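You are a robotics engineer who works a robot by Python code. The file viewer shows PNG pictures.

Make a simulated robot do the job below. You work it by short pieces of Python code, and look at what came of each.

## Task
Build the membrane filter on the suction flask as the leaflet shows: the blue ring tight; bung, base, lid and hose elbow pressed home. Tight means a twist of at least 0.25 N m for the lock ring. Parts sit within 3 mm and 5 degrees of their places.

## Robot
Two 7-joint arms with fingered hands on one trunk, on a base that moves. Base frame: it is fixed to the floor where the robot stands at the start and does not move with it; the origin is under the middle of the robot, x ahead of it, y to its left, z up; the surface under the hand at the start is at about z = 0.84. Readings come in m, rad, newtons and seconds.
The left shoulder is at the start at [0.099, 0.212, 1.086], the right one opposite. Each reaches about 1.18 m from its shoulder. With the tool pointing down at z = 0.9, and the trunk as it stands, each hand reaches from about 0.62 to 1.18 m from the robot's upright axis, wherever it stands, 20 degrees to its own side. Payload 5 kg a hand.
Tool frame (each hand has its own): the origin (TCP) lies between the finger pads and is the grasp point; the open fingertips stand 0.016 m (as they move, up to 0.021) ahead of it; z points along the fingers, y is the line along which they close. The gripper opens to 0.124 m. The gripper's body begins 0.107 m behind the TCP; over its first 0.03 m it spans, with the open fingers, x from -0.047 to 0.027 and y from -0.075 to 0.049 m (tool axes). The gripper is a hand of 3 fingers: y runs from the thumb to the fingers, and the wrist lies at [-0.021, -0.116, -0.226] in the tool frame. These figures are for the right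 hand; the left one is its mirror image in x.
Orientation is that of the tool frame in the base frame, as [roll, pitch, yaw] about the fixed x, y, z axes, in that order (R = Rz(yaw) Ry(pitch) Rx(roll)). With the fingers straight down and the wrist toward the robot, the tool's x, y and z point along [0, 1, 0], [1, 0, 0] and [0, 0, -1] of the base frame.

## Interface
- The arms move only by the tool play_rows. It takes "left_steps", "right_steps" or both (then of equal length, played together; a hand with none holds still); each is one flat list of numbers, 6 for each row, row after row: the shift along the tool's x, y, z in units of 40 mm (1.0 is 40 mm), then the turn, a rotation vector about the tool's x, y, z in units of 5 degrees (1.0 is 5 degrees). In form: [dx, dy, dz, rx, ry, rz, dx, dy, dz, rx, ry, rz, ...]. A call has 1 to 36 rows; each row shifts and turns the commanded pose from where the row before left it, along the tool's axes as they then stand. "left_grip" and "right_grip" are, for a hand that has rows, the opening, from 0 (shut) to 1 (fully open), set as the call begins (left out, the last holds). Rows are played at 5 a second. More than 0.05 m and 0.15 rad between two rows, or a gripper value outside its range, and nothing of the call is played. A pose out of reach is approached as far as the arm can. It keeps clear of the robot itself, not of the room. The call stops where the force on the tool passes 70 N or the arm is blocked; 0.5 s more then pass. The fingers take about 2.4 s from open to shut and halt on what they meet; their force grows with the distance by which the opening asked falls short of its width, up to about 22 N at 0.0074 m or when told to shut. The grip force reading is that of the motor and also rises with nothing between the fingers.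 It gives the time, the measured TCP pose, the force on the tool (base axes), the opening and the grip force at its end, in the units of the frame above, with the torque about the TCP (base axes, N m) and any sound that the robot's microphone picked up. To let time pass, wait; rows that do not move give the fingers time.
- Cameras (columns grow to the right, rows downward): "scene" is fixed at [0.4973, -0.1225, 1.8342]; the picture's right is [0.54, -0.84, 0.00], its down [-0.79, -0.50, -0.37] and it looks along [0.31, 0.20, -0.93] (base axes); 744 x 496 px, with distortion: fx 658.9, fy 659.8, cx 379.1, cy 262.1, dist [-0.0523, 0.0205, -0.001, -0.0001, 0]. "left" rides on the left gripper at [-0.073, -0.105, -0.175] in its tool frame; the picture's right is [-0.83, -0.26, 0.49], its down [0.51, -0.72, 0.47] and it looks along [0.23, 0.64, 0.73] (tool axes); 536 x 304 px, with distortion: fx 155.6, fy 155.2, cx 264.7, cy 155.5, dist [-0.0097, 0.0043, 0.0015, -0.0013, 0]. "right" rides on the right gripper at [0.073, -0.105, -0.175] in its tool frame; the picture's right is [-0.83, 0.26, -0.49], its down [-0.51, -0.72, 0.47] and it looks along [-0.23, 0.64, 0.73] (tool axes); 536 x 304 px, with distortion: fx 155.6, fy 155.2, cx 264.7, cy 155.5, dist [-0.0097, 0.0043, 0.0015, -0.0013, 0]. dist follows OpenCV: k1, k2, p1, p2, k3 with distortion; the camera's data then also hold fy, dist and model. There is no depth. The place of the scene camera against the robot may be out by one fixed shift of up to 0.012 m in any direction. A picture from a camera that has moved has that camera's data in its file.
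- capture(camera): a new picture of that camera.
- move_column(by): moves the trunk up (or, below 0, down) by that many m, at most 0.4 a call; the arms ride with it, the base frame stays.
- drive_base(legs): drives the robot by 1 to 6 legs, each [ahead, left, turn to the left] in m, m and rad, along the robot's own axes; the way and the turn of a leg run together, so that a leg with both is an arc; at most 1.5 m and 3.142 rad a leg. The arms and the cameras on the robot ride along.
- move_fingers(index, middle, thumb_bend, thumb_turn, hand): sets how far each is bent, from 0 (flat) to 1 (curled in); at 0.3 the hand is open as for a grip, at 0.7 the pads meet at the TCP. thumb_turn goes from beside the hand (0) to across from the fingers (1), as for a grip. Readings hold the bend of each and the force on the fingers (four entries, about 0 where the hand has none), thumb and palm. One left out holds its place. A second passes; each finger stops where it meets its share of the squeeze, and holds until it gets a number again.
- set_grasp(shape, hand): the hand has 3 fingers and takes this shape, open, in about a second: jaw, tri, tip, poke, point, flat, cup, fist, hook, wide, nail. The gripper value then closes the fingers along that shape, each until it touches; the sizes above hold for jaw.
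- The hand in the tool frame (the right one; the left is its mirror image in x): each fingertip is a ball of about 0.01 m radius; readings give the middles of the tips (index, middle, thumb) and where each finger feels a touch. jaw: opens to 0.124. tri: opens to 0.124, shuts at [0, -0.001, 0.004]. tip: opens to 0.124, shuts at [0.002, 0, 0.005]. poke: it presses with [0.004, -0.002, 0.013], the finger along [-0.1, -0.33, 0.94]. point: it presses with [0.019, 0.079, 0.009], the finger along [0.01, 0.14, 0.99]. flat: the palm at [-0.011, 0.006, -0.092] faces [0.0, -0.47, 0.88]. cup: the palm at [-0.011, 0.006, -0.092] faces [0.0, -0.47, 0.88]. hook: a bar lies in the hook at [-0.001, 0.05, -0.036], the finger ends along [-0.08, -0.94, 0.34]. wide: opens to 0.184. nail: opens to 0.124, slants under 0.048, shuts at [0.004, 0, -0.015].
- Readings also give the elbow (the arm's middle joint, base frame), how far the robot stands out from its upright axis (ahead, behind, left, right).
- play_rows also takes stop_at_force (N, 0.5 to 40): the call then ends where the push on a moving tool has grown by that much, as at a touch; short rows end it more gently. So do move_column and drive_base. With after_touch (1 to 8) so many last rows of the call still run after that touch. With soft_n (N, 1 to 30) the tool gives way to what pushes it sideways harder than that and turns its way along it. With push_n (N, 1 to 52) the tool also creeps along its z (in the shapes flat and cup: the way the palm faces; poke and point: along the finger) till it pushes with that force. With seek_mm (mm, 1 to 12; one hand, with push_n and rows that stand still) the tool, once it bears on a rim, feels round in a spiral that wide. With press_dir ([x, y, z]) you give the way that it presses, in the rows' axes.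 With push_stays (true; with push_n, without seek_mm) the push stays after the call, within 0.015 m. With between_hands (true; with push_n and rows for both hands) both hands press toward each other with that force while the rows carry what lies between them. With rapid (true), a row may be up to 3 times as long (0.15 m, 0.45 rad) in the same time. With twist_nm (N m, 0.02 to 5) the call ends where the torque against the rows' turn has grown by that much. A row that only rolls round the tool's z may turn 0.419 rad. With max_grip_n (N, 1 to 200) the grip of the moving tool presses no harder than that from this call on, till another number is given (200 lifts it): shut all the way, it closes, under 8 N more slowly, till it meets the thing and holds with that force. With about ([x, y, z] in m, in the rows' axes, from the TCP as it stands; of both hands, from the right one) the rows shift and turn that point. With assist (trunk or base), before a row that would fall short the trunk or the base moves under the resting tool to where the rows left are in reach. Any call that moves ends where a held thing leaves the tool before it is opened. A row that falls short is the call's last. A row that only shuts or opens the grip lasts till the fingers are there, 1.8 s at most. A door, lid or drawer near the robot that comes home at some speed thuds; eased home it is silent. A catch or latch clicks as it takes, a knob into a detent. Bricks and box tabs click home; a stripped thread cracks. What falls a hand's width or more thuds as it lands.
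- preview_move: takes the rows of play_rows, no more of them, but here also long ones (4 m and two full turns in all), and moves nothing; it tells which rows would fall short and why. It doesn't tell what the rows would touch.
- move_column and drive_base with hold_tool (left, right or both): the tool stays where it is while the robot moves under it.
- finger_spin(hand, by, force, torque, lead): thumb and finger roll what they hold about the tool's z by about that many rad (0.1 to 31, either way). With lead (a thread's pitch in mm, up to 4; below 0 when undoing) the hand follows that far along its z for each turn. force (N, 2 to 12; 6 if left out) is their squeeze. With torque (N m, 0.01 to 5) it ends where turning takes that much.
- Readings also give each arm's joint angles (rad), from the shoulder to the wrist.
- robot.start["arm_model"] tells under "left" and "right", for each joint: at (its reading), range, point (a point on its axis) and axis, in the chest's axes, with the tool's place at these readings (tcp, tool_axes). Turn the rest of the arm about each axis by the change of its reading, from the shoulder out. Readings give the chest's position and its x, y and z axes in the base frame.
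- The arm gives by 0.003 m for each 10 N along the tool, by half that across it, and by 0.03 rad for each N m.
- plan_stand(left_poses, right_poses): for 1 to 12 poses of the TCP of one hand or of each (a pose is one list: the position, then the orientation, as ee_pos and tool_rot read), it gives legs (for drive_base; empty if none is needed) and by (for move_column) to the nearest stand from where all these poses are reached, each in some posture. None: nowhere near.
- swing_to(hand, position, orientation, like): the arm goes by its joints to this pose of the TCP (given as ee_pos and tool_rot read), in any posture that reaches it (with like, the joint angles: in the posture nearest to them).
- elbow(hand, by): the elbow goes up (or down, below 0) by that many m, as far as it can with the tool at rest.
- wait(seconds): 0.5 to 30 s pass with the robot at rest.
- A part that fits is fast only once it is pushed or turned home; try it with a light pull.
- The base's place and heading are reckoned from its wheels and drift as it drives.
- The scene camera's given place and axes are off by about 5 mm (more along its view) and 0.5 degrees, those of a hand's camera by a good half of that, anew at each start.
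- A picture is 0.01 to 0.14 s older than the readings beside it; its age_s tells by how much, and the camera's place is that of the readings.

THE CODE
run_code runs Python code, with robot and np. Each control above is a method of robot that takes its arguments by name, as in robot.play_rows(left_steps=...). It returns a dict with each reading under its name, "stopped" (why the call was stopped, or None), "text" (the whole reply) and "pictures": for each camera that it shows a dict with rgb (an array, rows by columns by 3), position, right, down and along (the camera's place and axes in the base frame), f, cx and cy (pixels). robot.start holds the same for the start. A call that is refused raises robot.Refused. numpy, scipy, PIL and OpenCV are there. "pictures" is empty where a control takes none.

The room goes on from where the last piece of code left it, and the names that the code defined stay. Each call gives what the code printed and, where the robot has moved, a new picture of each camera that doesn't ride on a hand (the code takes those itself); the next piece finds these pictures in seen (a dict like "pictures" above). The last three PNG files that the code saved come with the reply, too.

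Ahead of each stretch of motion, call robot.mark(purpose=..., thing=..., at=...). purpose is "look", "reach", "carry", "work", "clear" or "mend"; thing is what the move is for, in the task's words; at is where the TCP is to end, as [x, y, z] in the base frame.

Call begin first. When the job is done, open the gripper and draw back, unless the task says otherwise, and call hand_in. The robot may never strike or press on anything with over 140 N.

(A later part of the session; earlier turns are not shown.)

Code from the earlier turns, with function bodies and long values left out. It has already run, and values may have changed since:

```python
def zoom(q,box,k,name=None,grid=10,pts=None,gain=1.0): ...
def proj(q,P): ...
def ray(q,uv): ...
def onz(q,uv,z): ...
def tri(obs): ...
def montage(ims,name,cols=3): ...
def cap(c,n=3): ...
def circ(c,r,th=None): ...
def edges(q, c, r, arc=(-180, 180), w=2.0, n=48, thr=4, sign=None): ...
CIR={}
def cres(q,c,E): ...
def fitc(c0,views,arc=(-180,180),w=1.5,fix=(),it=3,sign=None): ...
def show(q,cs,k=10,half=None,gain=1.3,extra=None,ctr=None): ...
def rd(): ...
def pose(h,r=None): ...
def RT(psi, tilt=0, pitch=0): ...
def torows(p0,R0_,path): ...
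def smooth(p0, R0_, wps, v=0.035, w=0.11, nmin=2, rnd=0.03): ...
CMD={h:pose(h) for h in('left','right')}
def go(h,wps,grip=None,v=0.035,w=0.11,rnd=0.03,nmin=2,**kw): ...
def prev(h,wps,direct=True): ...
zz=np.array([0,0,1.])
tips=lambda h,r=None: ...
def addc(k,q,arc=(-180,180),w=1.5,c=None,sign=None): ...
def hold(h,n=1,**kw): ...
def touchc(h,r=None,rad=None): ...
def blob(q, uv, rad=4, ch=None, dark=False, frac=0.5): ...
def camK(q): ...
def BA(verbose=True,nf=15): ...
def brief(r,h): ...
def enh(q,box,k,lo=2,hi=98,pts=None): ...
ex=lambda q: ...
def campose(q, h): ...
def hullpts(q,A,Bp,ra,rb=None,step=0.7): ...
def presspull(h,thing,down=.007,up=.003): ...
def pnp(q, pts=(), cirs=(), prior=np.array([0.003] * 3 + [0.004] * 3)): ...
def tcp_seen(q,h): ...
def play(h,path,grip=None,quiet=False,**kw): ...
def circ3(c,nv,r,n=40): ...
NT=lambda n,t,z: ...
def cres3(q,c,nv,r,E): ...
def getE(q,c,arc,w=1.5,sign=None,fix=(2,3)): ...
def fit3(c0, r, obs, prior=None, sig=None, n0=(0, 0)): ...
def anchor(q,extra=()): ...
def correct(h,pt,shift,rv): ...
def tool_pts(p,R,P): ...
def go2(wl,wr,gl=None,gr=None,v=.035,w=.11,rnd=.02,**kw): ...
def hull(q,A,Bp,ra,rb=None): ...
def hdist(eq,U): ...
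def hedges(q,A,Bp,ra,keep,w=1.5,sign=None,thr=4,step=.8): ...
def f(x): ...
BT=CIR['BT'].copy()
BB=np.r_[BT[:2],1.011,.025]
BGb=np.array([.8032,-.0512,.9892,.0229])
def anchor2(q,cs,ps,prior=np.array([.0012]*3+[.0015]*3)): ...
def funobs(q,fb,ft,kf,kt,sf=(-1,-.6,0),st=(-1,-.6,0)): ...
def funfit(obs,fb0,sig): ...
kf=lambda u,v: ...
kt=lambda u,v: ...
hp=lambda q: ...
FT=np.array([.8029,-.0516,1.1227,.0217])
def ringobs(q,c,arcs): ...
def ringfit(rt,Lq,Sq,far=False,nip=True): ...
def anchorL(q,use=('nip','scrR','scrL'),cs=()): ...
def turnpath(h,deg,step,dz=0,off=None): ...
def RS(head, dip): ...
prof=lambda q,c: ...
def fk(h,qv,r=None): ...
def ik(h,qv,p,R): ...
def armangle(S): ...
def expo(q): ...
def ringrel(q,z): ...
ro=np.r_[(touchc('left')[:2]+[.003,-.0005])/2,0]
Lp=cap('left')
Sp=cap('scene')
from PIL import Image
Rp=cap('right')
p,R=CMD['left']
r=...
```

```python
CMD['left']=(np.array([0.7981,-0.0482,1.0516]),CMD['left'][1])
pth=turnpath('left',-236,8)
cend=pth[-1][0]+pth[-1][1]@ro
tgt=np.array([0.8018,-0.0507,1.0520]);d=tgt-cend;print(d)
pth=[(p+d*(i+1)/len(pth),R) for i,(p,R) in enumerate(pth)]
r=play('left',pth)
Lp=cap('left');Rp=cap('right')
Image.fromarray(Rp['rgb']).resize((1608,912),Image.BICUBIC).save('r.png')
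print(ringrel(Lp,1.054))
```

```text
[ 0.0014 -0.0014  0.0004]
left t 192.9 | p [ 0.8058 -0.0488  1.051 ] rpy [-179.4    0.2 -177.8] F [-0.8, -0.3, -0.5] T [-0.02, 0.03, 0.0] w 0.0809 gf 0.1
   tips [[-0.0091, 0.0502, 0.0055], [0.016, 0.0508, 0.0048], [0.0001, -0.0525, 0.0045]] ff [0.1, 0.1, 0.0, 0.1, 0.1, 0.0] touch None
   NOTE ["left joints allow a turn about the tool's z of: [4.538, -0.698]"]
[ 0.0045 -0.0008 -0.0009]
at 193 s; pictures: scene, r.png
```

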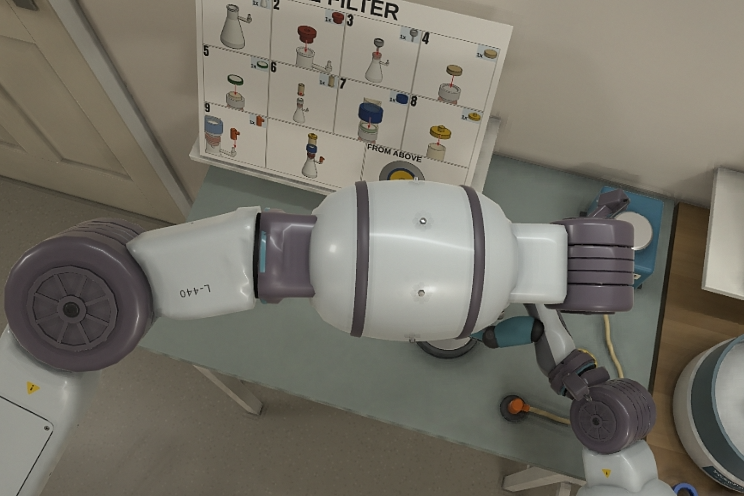

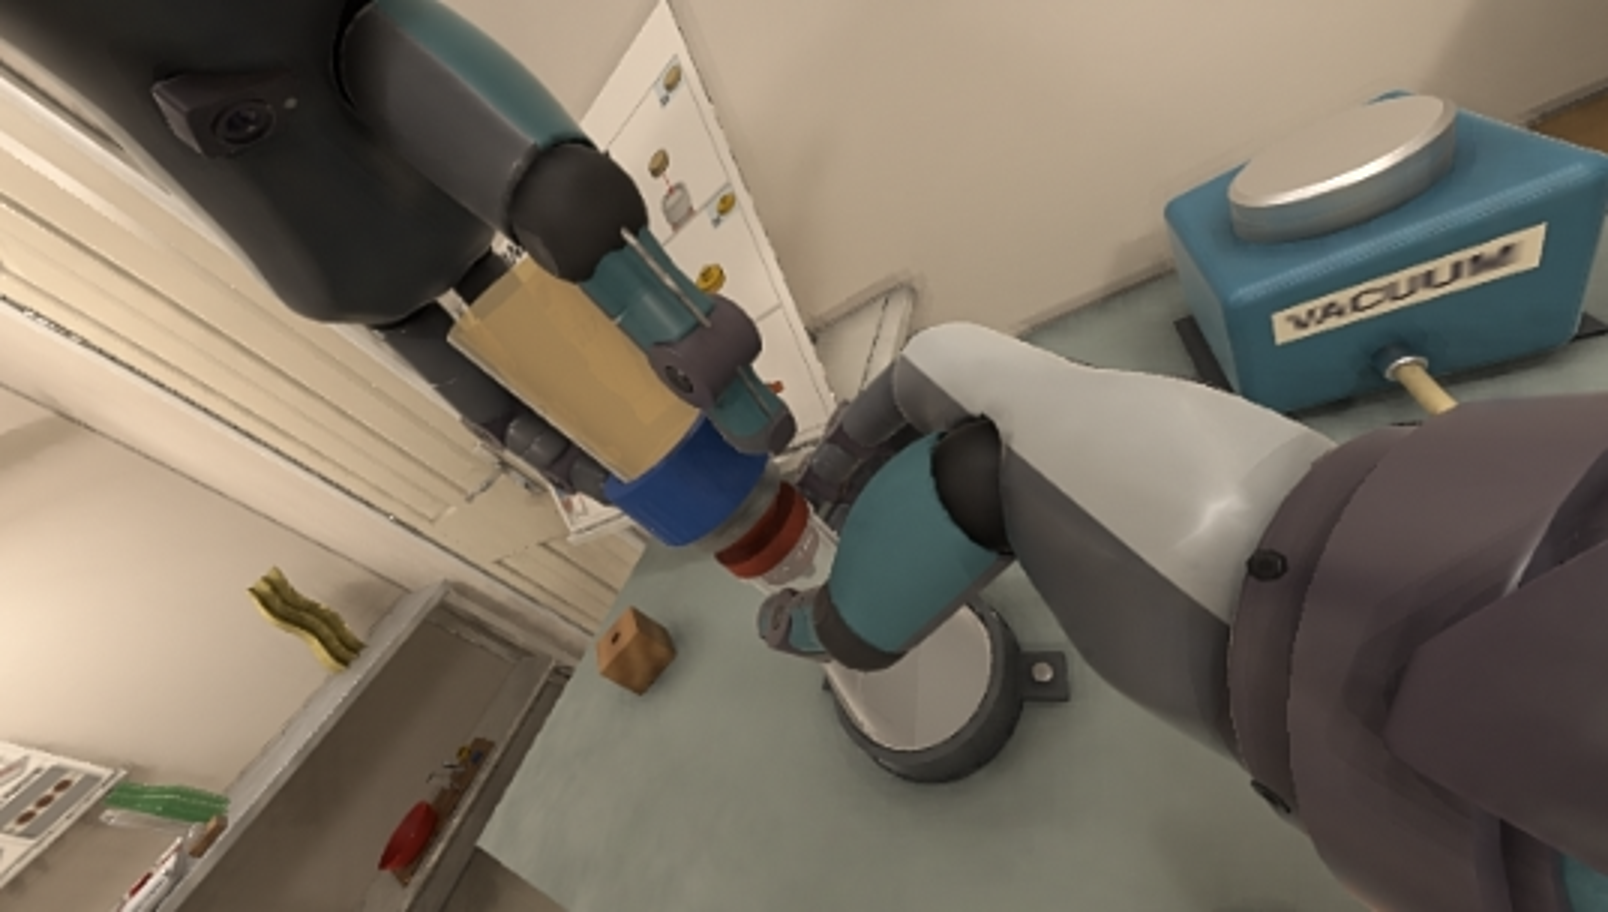

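```python
p,R=CMD['left'];CMD0=(p+R@[.001,0,0],R)
r=play('left',[CMD0]*7,grip=0,max_grip_n=16)
print(touchc('left',rad=.03))
robot.mark(purpose='work',thing='blue ring',at=CMD['left'][0].tolist())
r=play('left',turnpath('left',178,5),push_n=3,twist_nm=0.3)
brief(r,'right')
Rp=cap('right');print(expo(Rp))
```

```text
left t 194.8 | p [ 0.8035 -0.0498  1.0503] rpy [-179.4    0.2 -177.9] F [-0.17, 0.16, -0.17] T [0.03, 0.0, -0.02] w 0.0501 gf 16.4
   tips [[-0.0088, 0.0344, 0.0046], [0.0168, 0.0346, 0.0051], [-0.0001, -0.0374, 0.0047]] ff [9.5, 5.0, 0.0, 0.0, 14.7, 0.1] touch [[-0.0069, 0.0283, 0.0049], [0.0132, 0.0279, 0.0051], [0.0009, -0.0298, 0.0039]]
   NOTE ["left joints allow a turn about the tool's z of: [4.538, -0.698]"]
[ 0.0026 -0.      0.02  ]
left t 202.5 | p [ 0.7983 -0.0516  1.0496] rpy [-179.9   -0.1    4.3] F [-1.2, 1.7, 3.1] T [0.06, 0.04, 0.01] w 0.0496 gf 15.9
   tips [[-0.0089, 0.034, 0.0054], [0.0165, 0.0328, 0.0052], [0.0012, -0.0384, 0.0029]] ff [10.3, 5.8, 0.1, 0.1, 16.8, 0.1] touch [[-0.0075, 0.0271, 0.0047], [0.0125, 0.027, 0.0053], [0.0011, -0.0313, 0.0042]]
   NOTE ["left joints allow a turn about the tool's z of: [1.396, -3.84]"]
right t 202.5 | p [ 0.8066 -0.0548  0.9682] rpy [179.5 -69.9 106.6] F [2.6, -1.2, 0.7] T [-0.02, 0.01, -0.04] w 0.0325 gf 21.6
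   tips [[0.0079, 0.0236, 0.0046], [-0.0147, 0.0227, 0.0042], [-0.0006, -0.0323, 0.003]] ff [14.6, 9.0, 0.0, 0.0, 21.0, 0.0] touch [[0.0085, 0.0186, 0.0036], [-0.0146, 0.0173, 0.0071], [-0.0003, -0.0232, 0.0041]]
   NOTE ["left joints allow a turn about the tool's z of: [1.396, -3.84]"]
(np.float64(0.0116), [0.12])
at 202 s; pictures: scene
```

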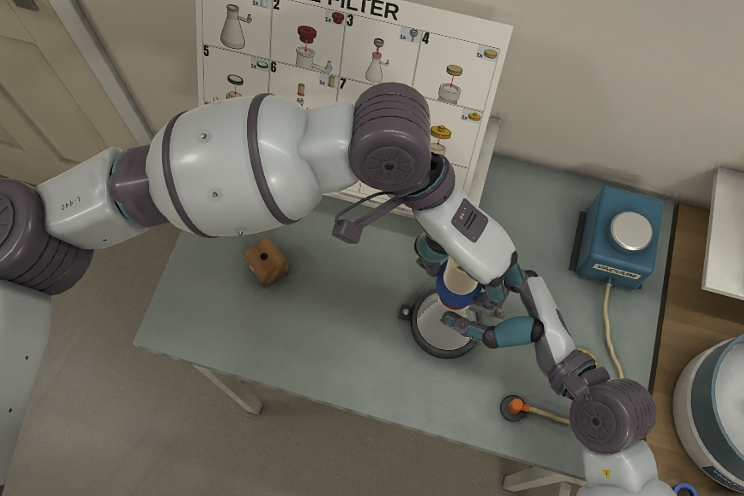

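```python
r=play('left',turnpath('left',62,3),push_n=3,twist_nm=0.3)
print(r['stopped'])
brief(r,'right')
Rp=cap('right');print(expo(Rp))
```

```text
left t 207.1 | p [ 0.7984 -0.0494  1.0485] rpy [180.    0.2 -57.8] F [2.0, 1.6, 3.0] T [0.02, -0.06, 0.03] w 0.0502 gf 16.4
   tips [[-0.0089, 0.034, 0.0054], [0.0165, 0.0328, 0.0052], [0.0005, -0.0392, 0.0034]] ff [10.3, 6.1, 0.0, 0.1, 16.7, 0.1] touch [[-0.0077, 0.0267, 0.0047], [0.0119, 0.0262, 0.0046], [0.0007, -0.0315, 0.0029]]
   NOTE ["left joints allow a turn about the tool's z of: [0.349, -4.887]"]
None
right t 207.1 | p [ 0.8065 -0.055   0.968 ] rpy [179.2 -69.9 106.9] F [0.8, -1.9, -0.3] T [-0.05, -0.07, -0.05] w 0.0328 gf 22.1
   tips [[0.0079, 0.0236, 0.0046], [-0.0147, 0.0227, 0.0042], [-0.0006, -0.0323, 0.003]] ff [15.3, 8.8, 0.1, 0.0, 22.2, 0.1] touch [[0.0081, 0.0179, 0.0045], [-0.0144, 0.0169, 0.007], [0.0006, -0.0253, 0.0045]]
   NOTE ["left joints allow a turn about the tool's z of: [0.349, -4.887]"]
(np.float64(0.0112), [0.07])
at 207 s; pictures: scene
```

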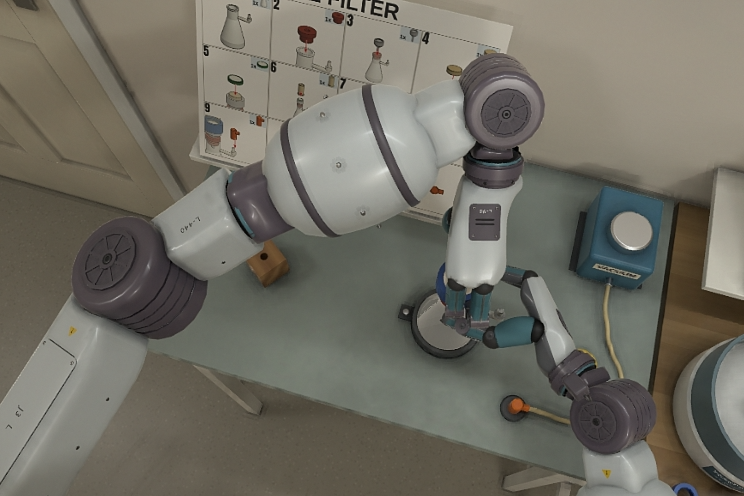

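```python
p,R=CMD['left'];print(p,p+R@ro)
robot.mark(purpose='reach',thing='blue ring',at=[0.8040,-0.0500,1.0505])
r=play('left',[(p+.001*zz,R)],grip=.66)
if r['left_gripper_width']<.074: r=hold('left',1)
CMD['left']=((CMD['left'][0]+pose('left')[0])/2,CMD['left'][1])
pth=turnpath('left',-238,8)
cend=pth[-1][0]+pth[-1][1]@ro
tgt=np.array([0.8010,-0.0507,1.0508]);d=tgt-cend;print(d)
pth=[(p+d*(i+1)/len(pth),R) for i,(p,R) in enumerate(pth)]
r=play('left',pth)
Lp=cap('left');Rp=cap('right')
zoom(Rp,(110,50,330,230),6,'r.png',grid=0,gain=1.3)
print(ringrel(Lp,1.052))
```

```text
[ 0.7984 -0.0494  1.0485] [ 0.8007 -0.0507  1.0485]
left t 207.7 | p [ 0.7985 -0.0493  1.0488] rpy [180.    0.3 -57.7] F [1.0, 0.8, -0.3] T [0.0, 0.02, -0.01] w 0.0534 gf 0.0
   tips [[-0.009, 0.0351, 0.0051], [0.016, 0.0352, 0.0056], [0.0005, -0.0407, 0.0029]] ff [0.7, 0.5, 0.0, 0.0, 1.0, 0.0] touch [[-0.0061, 0.0262, 0.0051], [0.0128, 0.0265, 0.0054], [-0.0003, -0.0305, 0.0032]]
   NOTE ["left joints allow a turn about the tool's z of: [0.349, -4.887]"]
left t 208.5 | p [ 0.7985 -0.0495  1.0489] rpy [180.    0.3 -57.7] F [0.09, 0.33, 0.09] T [0.02, 0.0, 0.01] w 0.0802 gf 0.0
   tips [[-0.0083, 0.0496, 0.0047], [0.0163, 0.0503, 0.0048], [0.0002, -0.052, 0.0037]] ff [0.0, 0.0, 0.0, 0.1, 0.0, 0.0] touch None
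   NOTE ["left joints allow a turn about the tool's z of: [0.349, -4.887]"]
[0.0003 0.     0.0016]
left t 215.0 | p [ 0.8034 -0.0496  1.0518] rpy [-179.9    0.1 -179.9] F [0.5, 0.1, -0.5] T [-0.05, 0.03, 0.01] w 0.0811 gf 0.1
   tips [[-0.0083, 0.0496, 0.0047], [0.0163, 0.0503, 0.0048], [0.0002, -0.052, 0.0037]] ff [0.2, 0.0, 0.0, 0.0, 0.0, 0.0] touch None
   NOTE ["left joints allow a turn about the tool's z of: [4.363, -0.698]"]
[ 0.002  -0.0026 -0.0004]
at 215 s; pictures: scene, r.png
```

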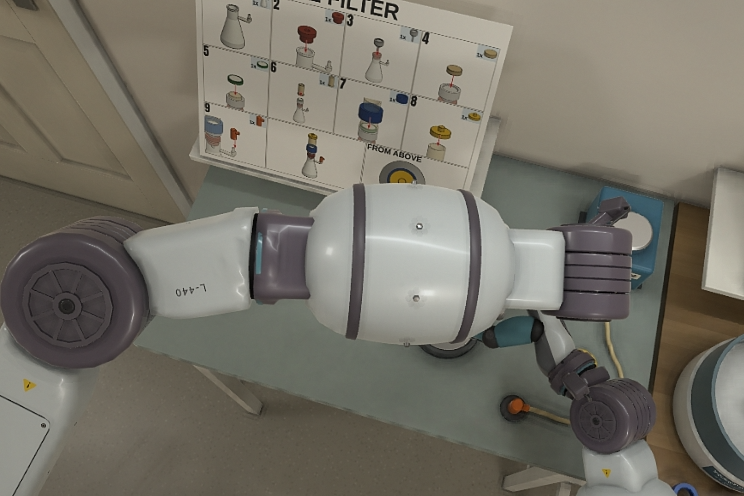

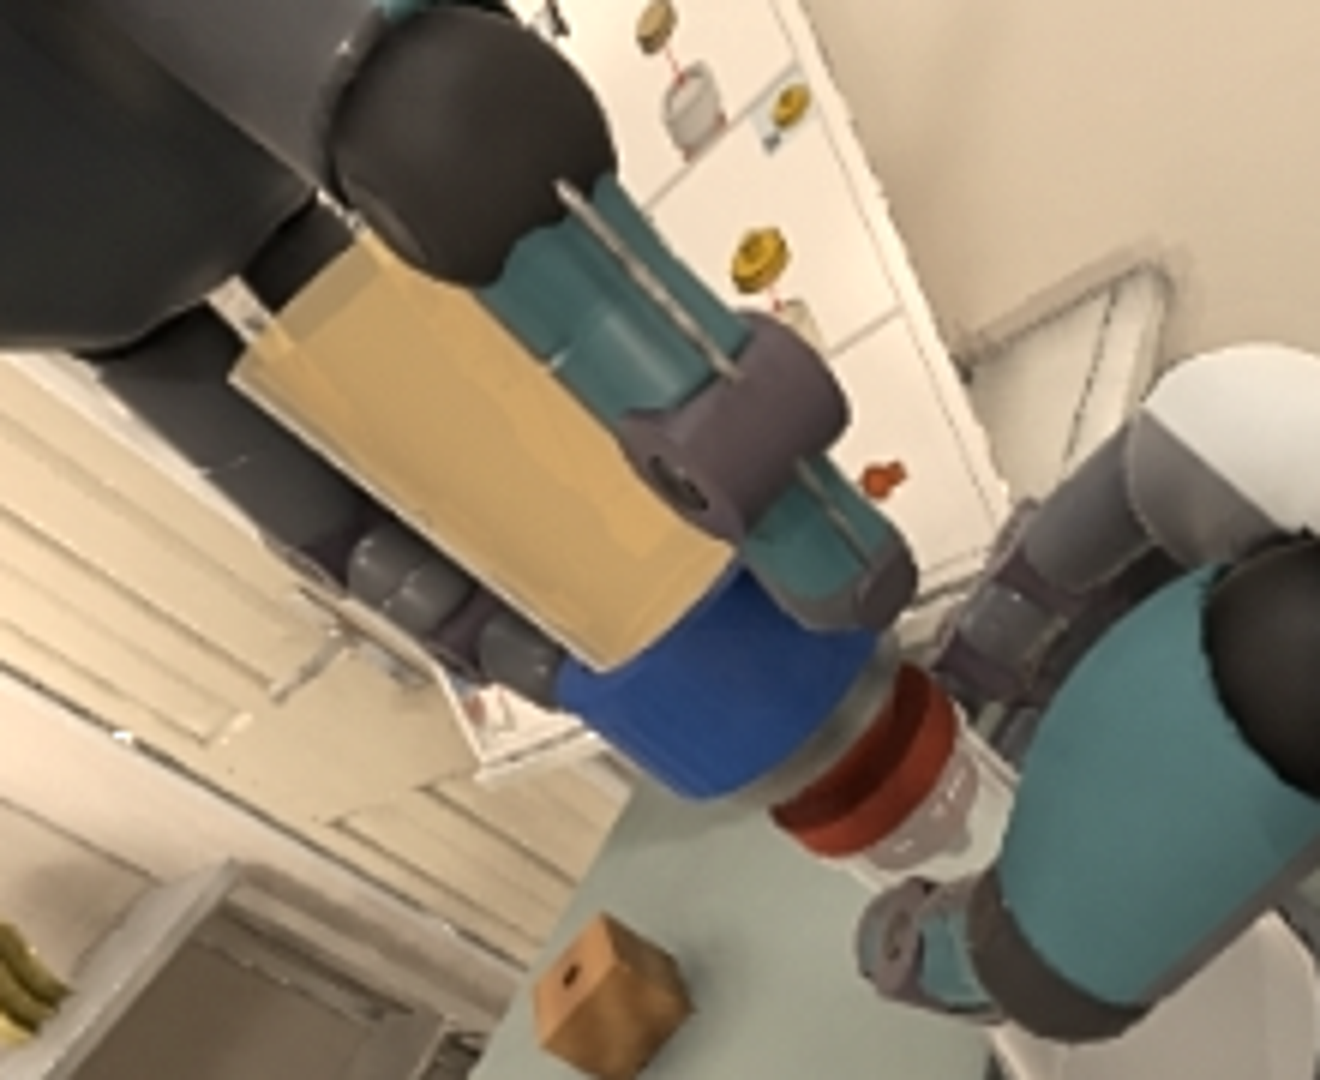

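```python
p,R=CMD['left'];CMD0=(p+R@[0,-.0005,.0008],R)
r=play('left',[CMD0]*7,grip=0,max_grip_n=18)
robot.mark(purpose='work',thing='blue ring',at=CMD['left'][0].tolist())
r=play('left',turnpath('left',140,4),push_n=3,twist_nm=0.3)
print(r['stopped'])
brief(r,'right')
Rp=cap('right');print(expo(Rp))
```

```text
left t 218.0 | p [ 0.8035 -0.0501  1.0503] rpy [-179.9    0.1 -179.8] F [-0.25, -0.13, 0.23] T [-0.03, 0.04, 0.02] w 0.0512 gf 17.8
   tips [[-0.0091, 0.0342, 0.0045], [0.0154, 0.0333, 0.0047], [-0.0002, -0.0382, 0.003]] ff [10.9, 6.8, 0.0, 0.0, 17.8, 0.0] touch [[-0.0083, 0.028, 0.0047], [0.014, 0.0278, 0.0049], [0.0001, -0.0302, 0.002]]
   NOTE ["left joints allow a turn about the tool's z of: [4.538, -0.698]"]
left t 225.9 | p [ 0.7999 -0.0553  1.0486] rpy [179.9   0.2  40.2] F [2.5, 1.0, 3.5] T [0.03, -0.03, 0.07] w 0.0512 gf 18.2
   tips [[-0.0089, 0.0342, 0.0053], [0.0159, 0.0333, 0.0046], [-0.0008, -0.0373, 0.0033]] ff [11.1, 7.3, 0.0, 0.0, 17.9, 0.0] touch [[-0.0084, 0.0287, 0.0059], [0.0139, 0.0268, 0.0049], [-0.0003, -0.0306, 0.0032]]
   NOTE ["left joints allow a turn about the tool's z of: [2.094, -3.142]", 'heard: pop']
None
right t 225.9 | p [ 0.8068 -0.0549  0.968 ] rpy [179.4 -69.9 106.5] F [0.9, -2.7, 0.0] T [-0.04, -0.03, -0.05] w 0.0318 gf 22.0
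   tips [[0.0076, 0.024, 0.0045], [-0.0146, 0.0235, 0.0045], [0.0, -0.0318, 0.0037]] ff [14.8, 8.7, 0.0, 0.0, 22.9, 0.0] touch [[0.0072, 0.0171, 0.0043], [-0.0138, 0.0174, 0.0074], [0.0013, -0.025, 0.004]]
   NOTE ["left joints allow a turn about the tool's z of: [2.094, -3.142]", 'heard: pop']
Traceback (most recent call last):
  File "code103", line 8, in <module>
    Rp=cap('right');print(expo(Rp))
                          ~~~~^^^^
  File "code92", line 6, in expo
    c,Es,e=fitc([*BB[:2],1.026,.03],[(q,(-50,30))],fix=(0,1,3),w=3,sign=(1,.7,-.5));return round(c[2]-BB[2],4),e
           ~~~~^^^^^^^^^^^^^^^^^^^^^^^^^^^^^^^^^^^^^^^^^^^^^^^^^^^^^^^^^^^^^^^^^^^^
  File "code8", line 10, in fitc
    s=least_squares(f,c[free],loss='soft_l1',f_scale=0.25,x_scale=0.001);c[free]=s.x
  File "code8", line 9, in f
    return np.concatenate([cres(q,cc,E) for q,E in Es])
           ~~~~~~~~~~~~~~^^^^^^^^^^^^^^^^^^^^^^^^^^^^^^
ValueError: need at least one array to concatenate
at 226 s; pictures: scene
```

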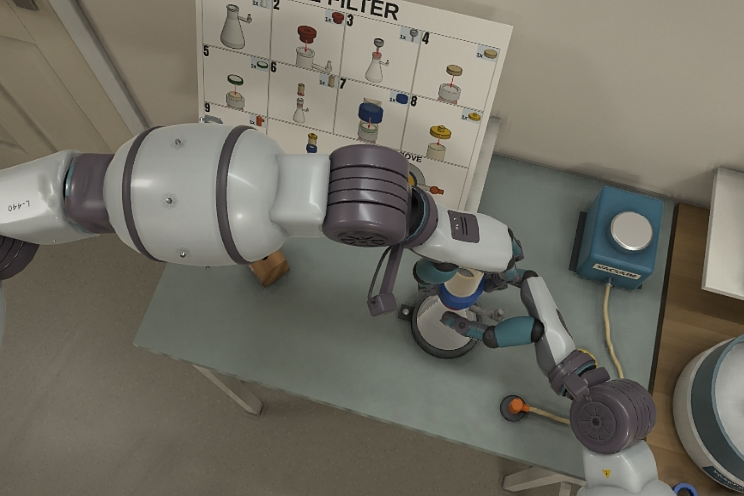

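```python
print(rd()['text'])
Rp2=cap('right',5);Lp2=cap('left',5)
zoom(Rp2,(170,110,300,220),11,'r.png',grid=10,gain=1.4)
zoom(Lp2,(190,120,350,260),9,'l.png',grid=10,gain=1.5)
```

```text
time_s: 225.9
left_ee_pos: [0.7999, -0.0553, 1.0486]
left_tool_rot: [3.139, 0.003, 0.702]
left_ft_force: [2.5, 1.0, 3.5]
left_ft_torque: [0.03, -0.03, 0.07]
left_gripper_width: 0.0512
left_grasp_force: 18.2
left_shape: jaw
left_bend: [0.54, 0.55, 0.53, 1.0]
left_finger forces: [11.1, 7.3, 0.0, 0.0, 17.9, 0.0]
left_fingertips: [[-0.0089, 0.0342, 0.0053], [0.0159, 0.0333, 0.0046], [-0.0008, -0.0373, 0.0033]]
left_touch: [[-0.0084, 0.0287, 0.0059], [0.0139, 0.0268, 0.0049], [-0.0003, -0.0306, 0.0032]]
left_joint angles: [2.466, 0.531, -1.541, 1.616, 1.649, -1.091, 0.267]
left_elbow: [0.5142, 0.4209, 1.2005]
right_ee_pos: [0.8068, -0.0549, 0.968]
right_tool_rot: [3.131, -1.22, 1.859]
right_ft_force: [0.9, -2.7, 0.0]
right_ft_torque: [-0.04, -0.03, -0.05]
right_gripper_width: 0.0318
right_grasp_force: 22.0
right_shape: jaw
right_bend: [0.61, 0.61, 0.57, 1.0]
right_finger forces: [14.8, 8.7, 0.0, 0.0, 22.9, 0.0]
right_fingertips: [[0.0076, 0.024, 0.0045], [-0.0146, 0.0235, 0.0045], [0.0, -0.0318, 0.0037]]
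right_touch: [[0.0072, 0.0171, 0.0043], [-0.0138, 0.0174, 0.0074], [0.0013, -0.025, 0.004]]
right_joint angles: [1.62, 0.815, -0.866, 1.693, -1.203, 0.738, -2.525]
right_elbow: [0.4029, -0.54, 0.9133]
left joints allow a turn about the tool's z of: [2.094, -3.142]
trunk travel left (down, up): [-0.275, 0.289]
robot x, y, heading: [-0.0024, 0.0032, 0.006]
stands out: [0.889, 0.297, 0.502, 0.638]
chest position: [0.0836, 0.0005, 1.0961]
chest axes: [[0.807, -0.0001, -0.5906], [0.0, 1.0, 0.0], [0.5906, 0.0, 0.807]]
heard: pop
at 226 s; pictures: r.png, l.png
```

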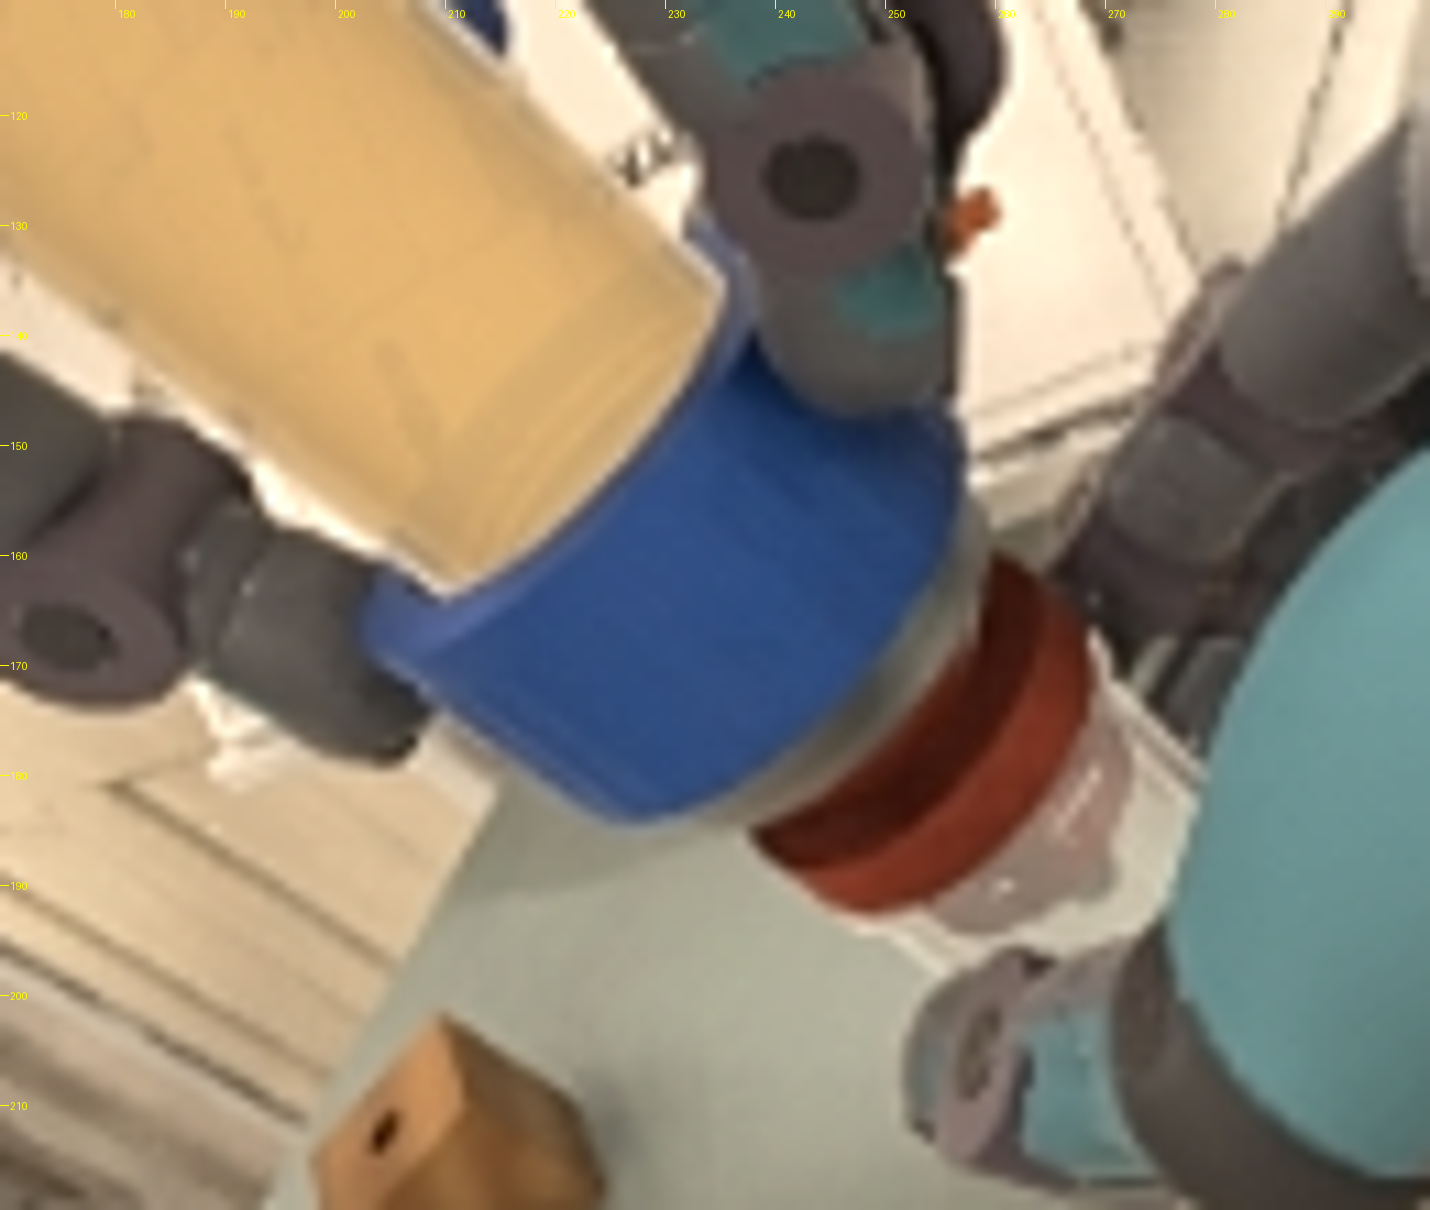

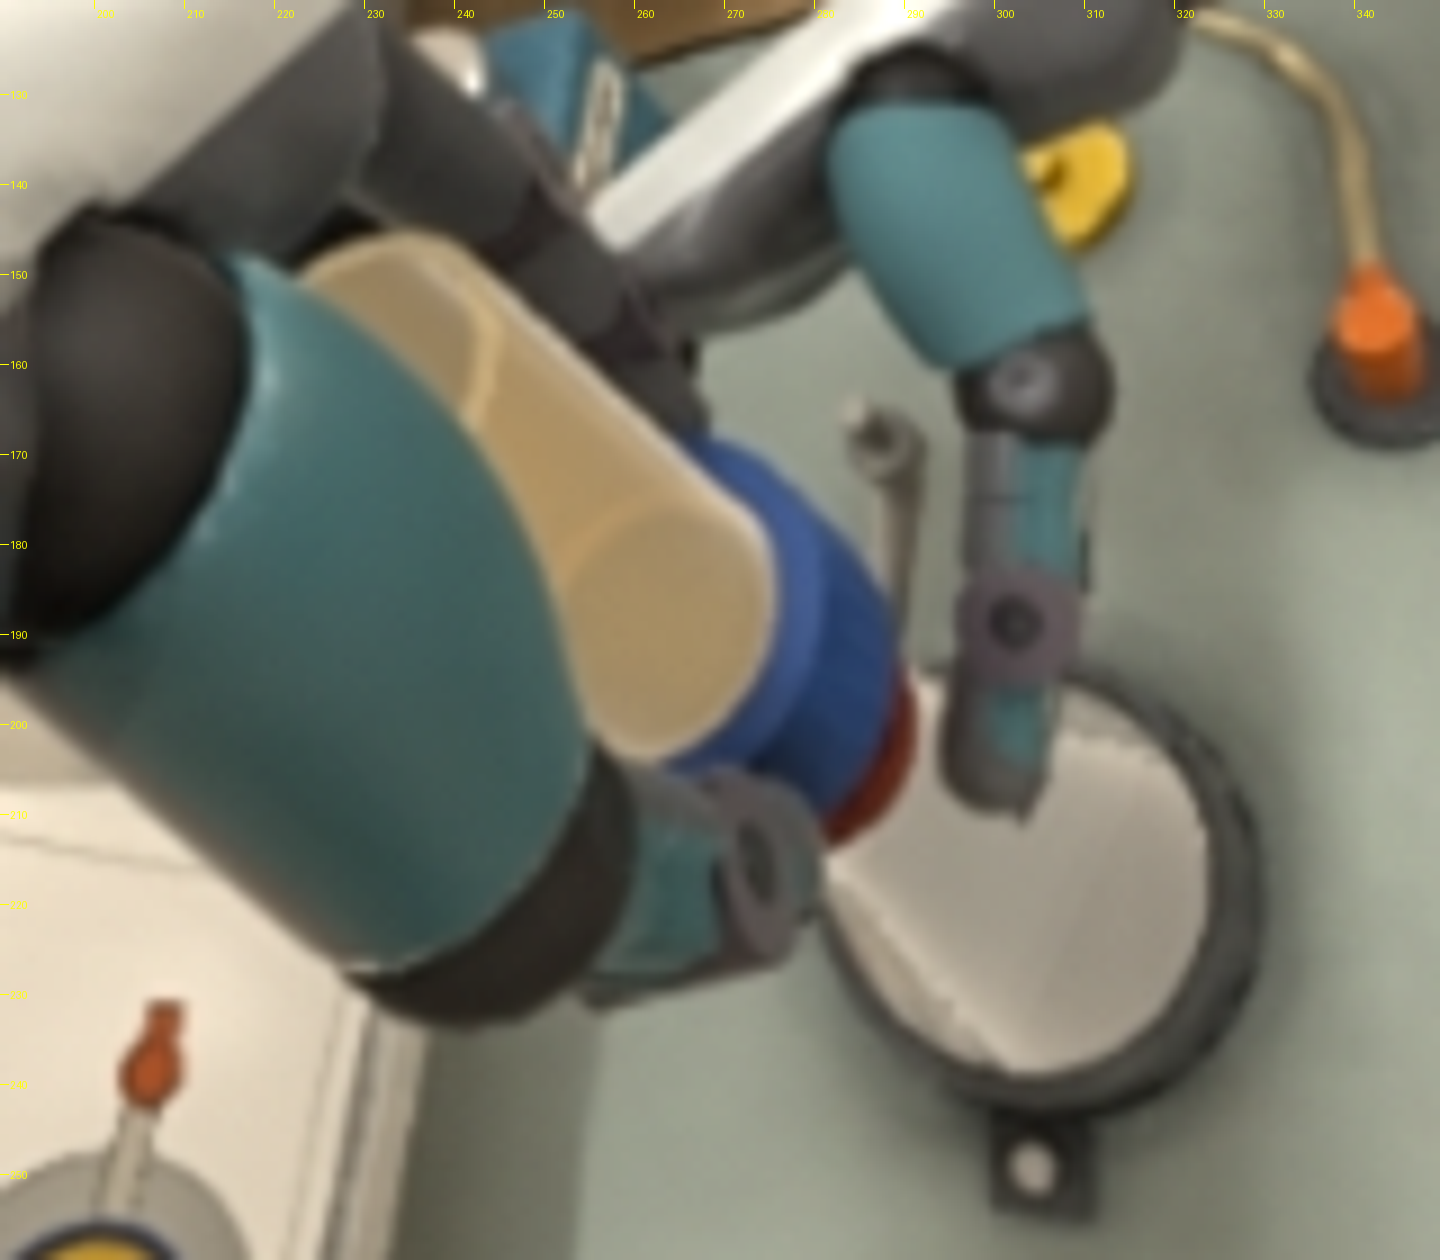

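```python
print(BB,BGb,BT,FT)
print({k:v for k,v in CIR.items()})
def expo2(q,z0=1.0215):
    q['d']=np.zeros(6)
    cs=[(BB,edges(q,BB[:3],.025,(-60,60),w=3,sign=(-.3,-1,-1))),(BGb,edges(q,BGb[:3],BGb[3],(-55,55),w=3,sign=(1,1,1)))]
    pnp(q,[],cs,prior=np.array([.002]*3+[.002]*3))
    c,Es,e=fitc([*BB[:2],z0,.03],[(q,(-50,30))],fix=(0,1,3),w=3,sign=(1,.7,-.5));return round(c[2]-BB[2],4),e,q['d'].round(4),c
o=expo2(Rp2);print(o)
im=show(Rp2,[BB,BGb,o[3]],k=14,half=45);im.save('r.png')
```

```text
[ 0.8025 -0.0507  1.011   0.025 ] [ 0.8032 -0.0512  0.9892  0.0229] [ 0.8025 -0.0507  1.0317  0.025 ] [ 0.8029 -0.0516  1.1227  0.0217]
{'base_t': array([0.7313, 0.2387, 0.923 , 0.0251]), 'memb_i': array([0.8544, 0.0681, 0.8488, 0.0181]), 'disc_t': array([0.7687, 0.3676, 0.8512, 0.0176]), 'ring_i': array([0.5915, 0.2857, 0.8702, 0.0221]), 'lid_t': array([ 0.8512, -0.2603,  0.8531,  0.0256]), 'bung_t': array([ 0.8036, -0.0515,  0.9993,  0.0229]), 'fun_t': array([ 0.9812, -0.094 ,  0.9276,  0.0217]), 'BT': array([ 0.8025, -0.0507,  1.0317,  0.025 ]), 'MT': array([ 0.8035, -0.0504,  1.0423,  0.0181]), 'BB': array([ 0.8024, -0.0506,  1.0112,  0.025 ])}
(np.float64(0.0098), [0.11], array([-0.0001, -0.0011, -0.0026,  0.0001, -0.0002,  0.0001]), array([ 0.8025, -0.0507,  1.0208,  0.03  ]))
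at 226 s; pictures: r.png
```

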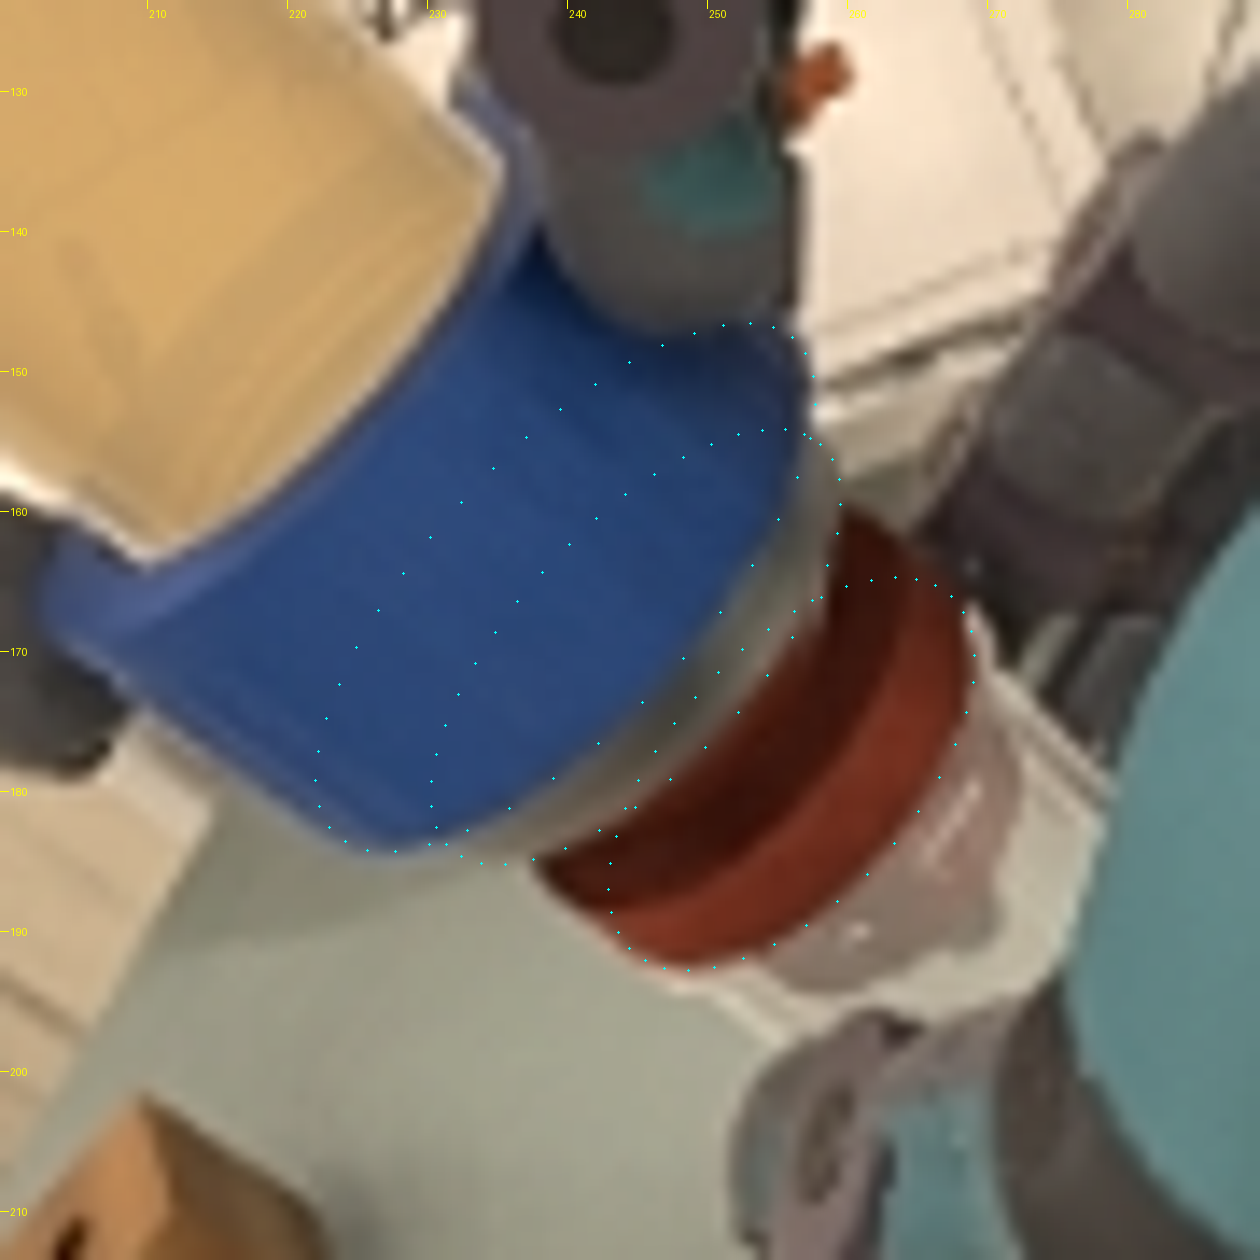

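```python
p,R=CMD['left']
robot.mark(purpose='mend',thing='base and bung',at=p.tolist())
r=hold('left',8,push_n=12)
brief(r,'right')
Rp3=cap('right',5);print(expo2(Rp3))
```

```text
left t 227.9 | p [ 0.799  -0.0552  1.0483] rpy [179.6   0.2  40.3] F [2.48, 2.55, 10.45] T [0.05, 0.01, 0.04] w 0.0513 gf 18.3
   tips [[-0.0089, 0.0342, 0.0053], [0.0161, 0.0322, 0.0038], [-0.0008, -0.0373, 0.0033]] ff [11.0, 7.8, 0.0, 0.1, 18.4, 0.0] touch [[-0.0086, 0.0266, 0.0034], [0.0137, 0.0264, 0.004], [0.0005, -0.0307, 0.0036]]
   NOTE ["left joints allow a turn about the tool's z of: [2.094, -3.142]"]
right t 227.9 | p [ 0.806  -0.0555  0.9685] rpy [179.4 -69.9 106.5] F [0.81, -3.51, -0.01] T [-0.05, -0.06, -0.11] w 0.0319 gf 22.2
   tips [[0.0076, 0.024, 0.0045], [-0.0146, 0.0235, 0.0045], [0.0, -0.0318, 0.0037]] ff [14.8, 8.6, 0.0, 0.0, 22.6, 0.0] touch [[0.0074, 0.0175, 0.0043], [-0.0139, 0.0171, 0.0072], [0.0001, -0.0247, 0.0039]]
   NOTE ["left joints allow a turn about the tool's z of: [2.094, -3.142]"]
(np.float64(0.01), [0.11], array([ 0.0005, -0.0016, -0.0001, -0.0003, -0.0003,  0.0003]), array([ 0.8025, -0.0507,  1.021 ,  0.03  ]))
at 228 s; pictures: scene
```

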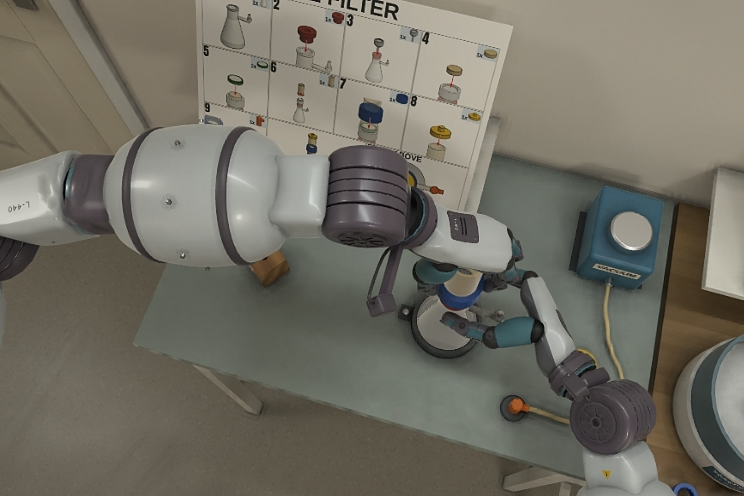

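```python
p,R=CMD['left']
robot.mark(purpose='work',thing='base and bung',at=(p+.003*zz).tolist())
sh=np.array([.0003,.0005,0])
r=play('left',[(p+sh*.5+.002*zz,R),(p+sh+.004*zz,R),(p+sh+.004*zz,R),(p+sh+.004*zz,R)])
fz=r['left_mean force'][2] if 'left_mean force' in r else r['left_ft_force'][2]
up=float(np.clip((fz+4.5)/1700,.002,.006));print(fz,up)
p,R=CMD['left']
r=play('left',[(p+up/2*zz,R),(p+up*zz,R),(p+up*zz,R),(p+up*zz,R),(p+up*zz,R)])
brief(r,'right')
Rp4=cap('right',5)
montage([zoom(q,(195,125,290,205),9,grid=10,gain=1.4) for q in (Rp3,Rp4)],'r.png',2)
```

```text
left t 228.8 | p [ 0.8001 -0.0544  1.0479] rpy [179.9   0.3  40.2] F [1.39, 1.58, 6.21] T [0.04, -0.04, 0.02] w 0.0512 gf 18.3
   tips [[-0.0089, 0.0342, 0.0053], [0.0161, 0.0322, 0.0038], [-0.0008, -0.0373, 0.0033]] ff [10.9, 7.3, 0.1, 0.0, 18.4, 0.0] touch [[-0.008, 0.0274, 0.0038], [0.0142, 0.0262, 0.0033], [0.0009, -0.0306, 0.0029]]
   NOTE ["left joints allow a turn about the tool's z of: [2.094, -3.142]"]
6.21 0.006
left t 229.9 | p [ 0.7999 -0.0546  1.0506] rpy [180.    0.3  40.2] F [0.25, 1.04, -2.26] T [0.01, -0.02, 0.01] w 0.051 gf 17.4
   tips [[-0.0089, 0.0342, 0.0053], [0.0159, 0.0326, 0.0055], [-0.0008, -0.0373, 0.0033]] ff [10.4, 7.0, 0.0, 0.1, 17.5, 0.1] touch [[-0.0084, 0.0272, 0.0046], [0.0143, 0.0261, 0.005], [0.0011, -0.0315, 0.0034]]
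   NOTE ["left joints allow a turn about the tool's z of: [2.094, -3.142]"]
right t 229.9 | p [ 0.8061 -0.054   0.9676] rpy [179.5 -69.9 106.7] F [0.58, -1.91, 0.03] T [-0.03, -0.01, 0.0] w 0.0318 gf 21.8
   tips [[0.0076, 0.024, 0.0045], [-0.0146, 0.0235, 0.0045], [0.0, -0.0318, 0.0037]] ff [15.0, 7.9, 0.1, 0.0, 22.2, 0.0] touch [[0.0081, 0.018, 0.0034], [-0.0132, 0.0171, 0.0069], [-0.0001, -0.0252, 0.0044]]
   NOTE ["left joints allow a turn about the tool's z of: [2.094, -3.142]"]
at 230 s; pictures: scene, r.png
```

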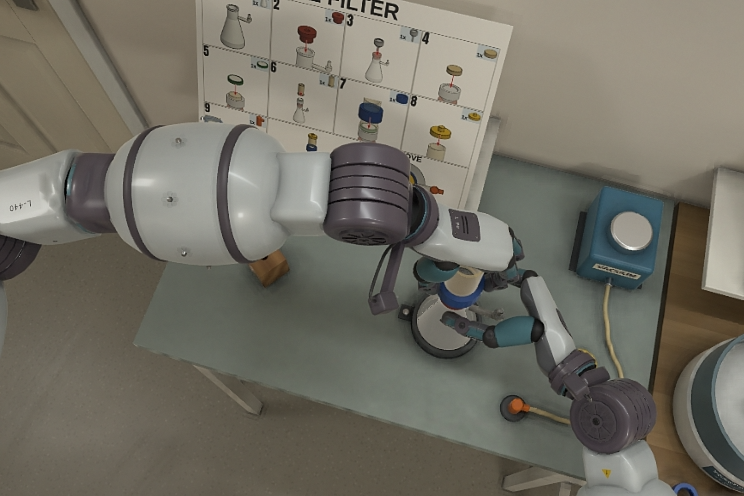

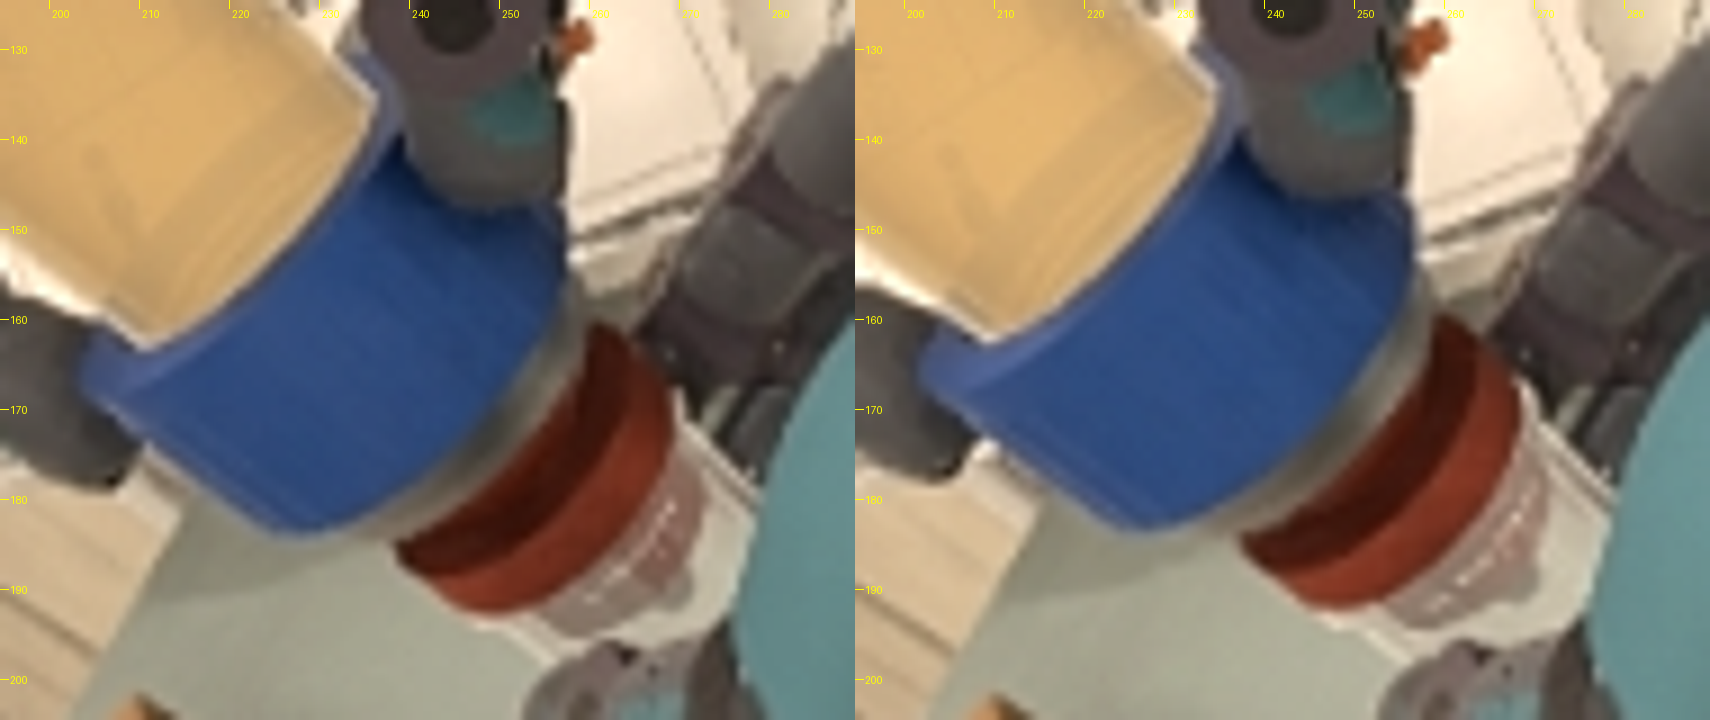

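```python
p,R=CMD['left'];up=.0025
r=play('left',[(p+up/2*zz,R),(p+up*zz,R),(p+up*zz,R),(p+up*zz,R),(p+up*zz,R)])
brief(r,'right')
Rp5=cap('right',5)
montage([zoom(q,(195,125,290,205),9,grid=10,gain=1.4) for q in (Rp4,Rp5)],'r.png',2)
```

```text
left t 231.0 | p [ 0.7995 -0.0522  1.0529] rpy [179.9   0.3  40.2] F [0.48, 0.36, -2.28] T [0.03, -0.01, -0.02] w 0.051 gf 18.1
   tips [[-0.0089, 0.0342, 0.0053], [0.0164, 0.0344, 0.0052], [-0.0008, -0.0373, 0.0033]] ff [10.7, 6.9, 0.0, 0.0, 17.1, 0.0] touch [[-0.008, 0.0268, 0.0053], [0.0145, 0.0256, 0.0041], [0.0016, -0.0309, 0.0029]]
   NOTE ["left joints allow a turn about the tool's z of: [1.92, -3.142]"]
right t 231.0 | p [ 0.806  -0.0539  0.9675] rpy [179.5 -69.9 106.7] F [0.68, -1.53, 0.24] T [-0.05, 0.01, -0.02] w 0.0317 gf 22.2
   tips [[0.0076, 0.024, 0.0045], [-0.0146, 0.0235, 0.0045], [0.0, -0.0318, 0.0037]] ff [15.0, 7.9, 0.0, 0.0, 21.9, 0.1] touch [[0.0082, 0.0176, 0.004], [-0.0141, 0.0172, 0.0069], [-0.0006, -0.0246, 0.0041]]
   NOTE ["left joints allow a turn about the tool's z of: [1.92, -3.142]"]
at 231 s; pictures: scene, r.png
```

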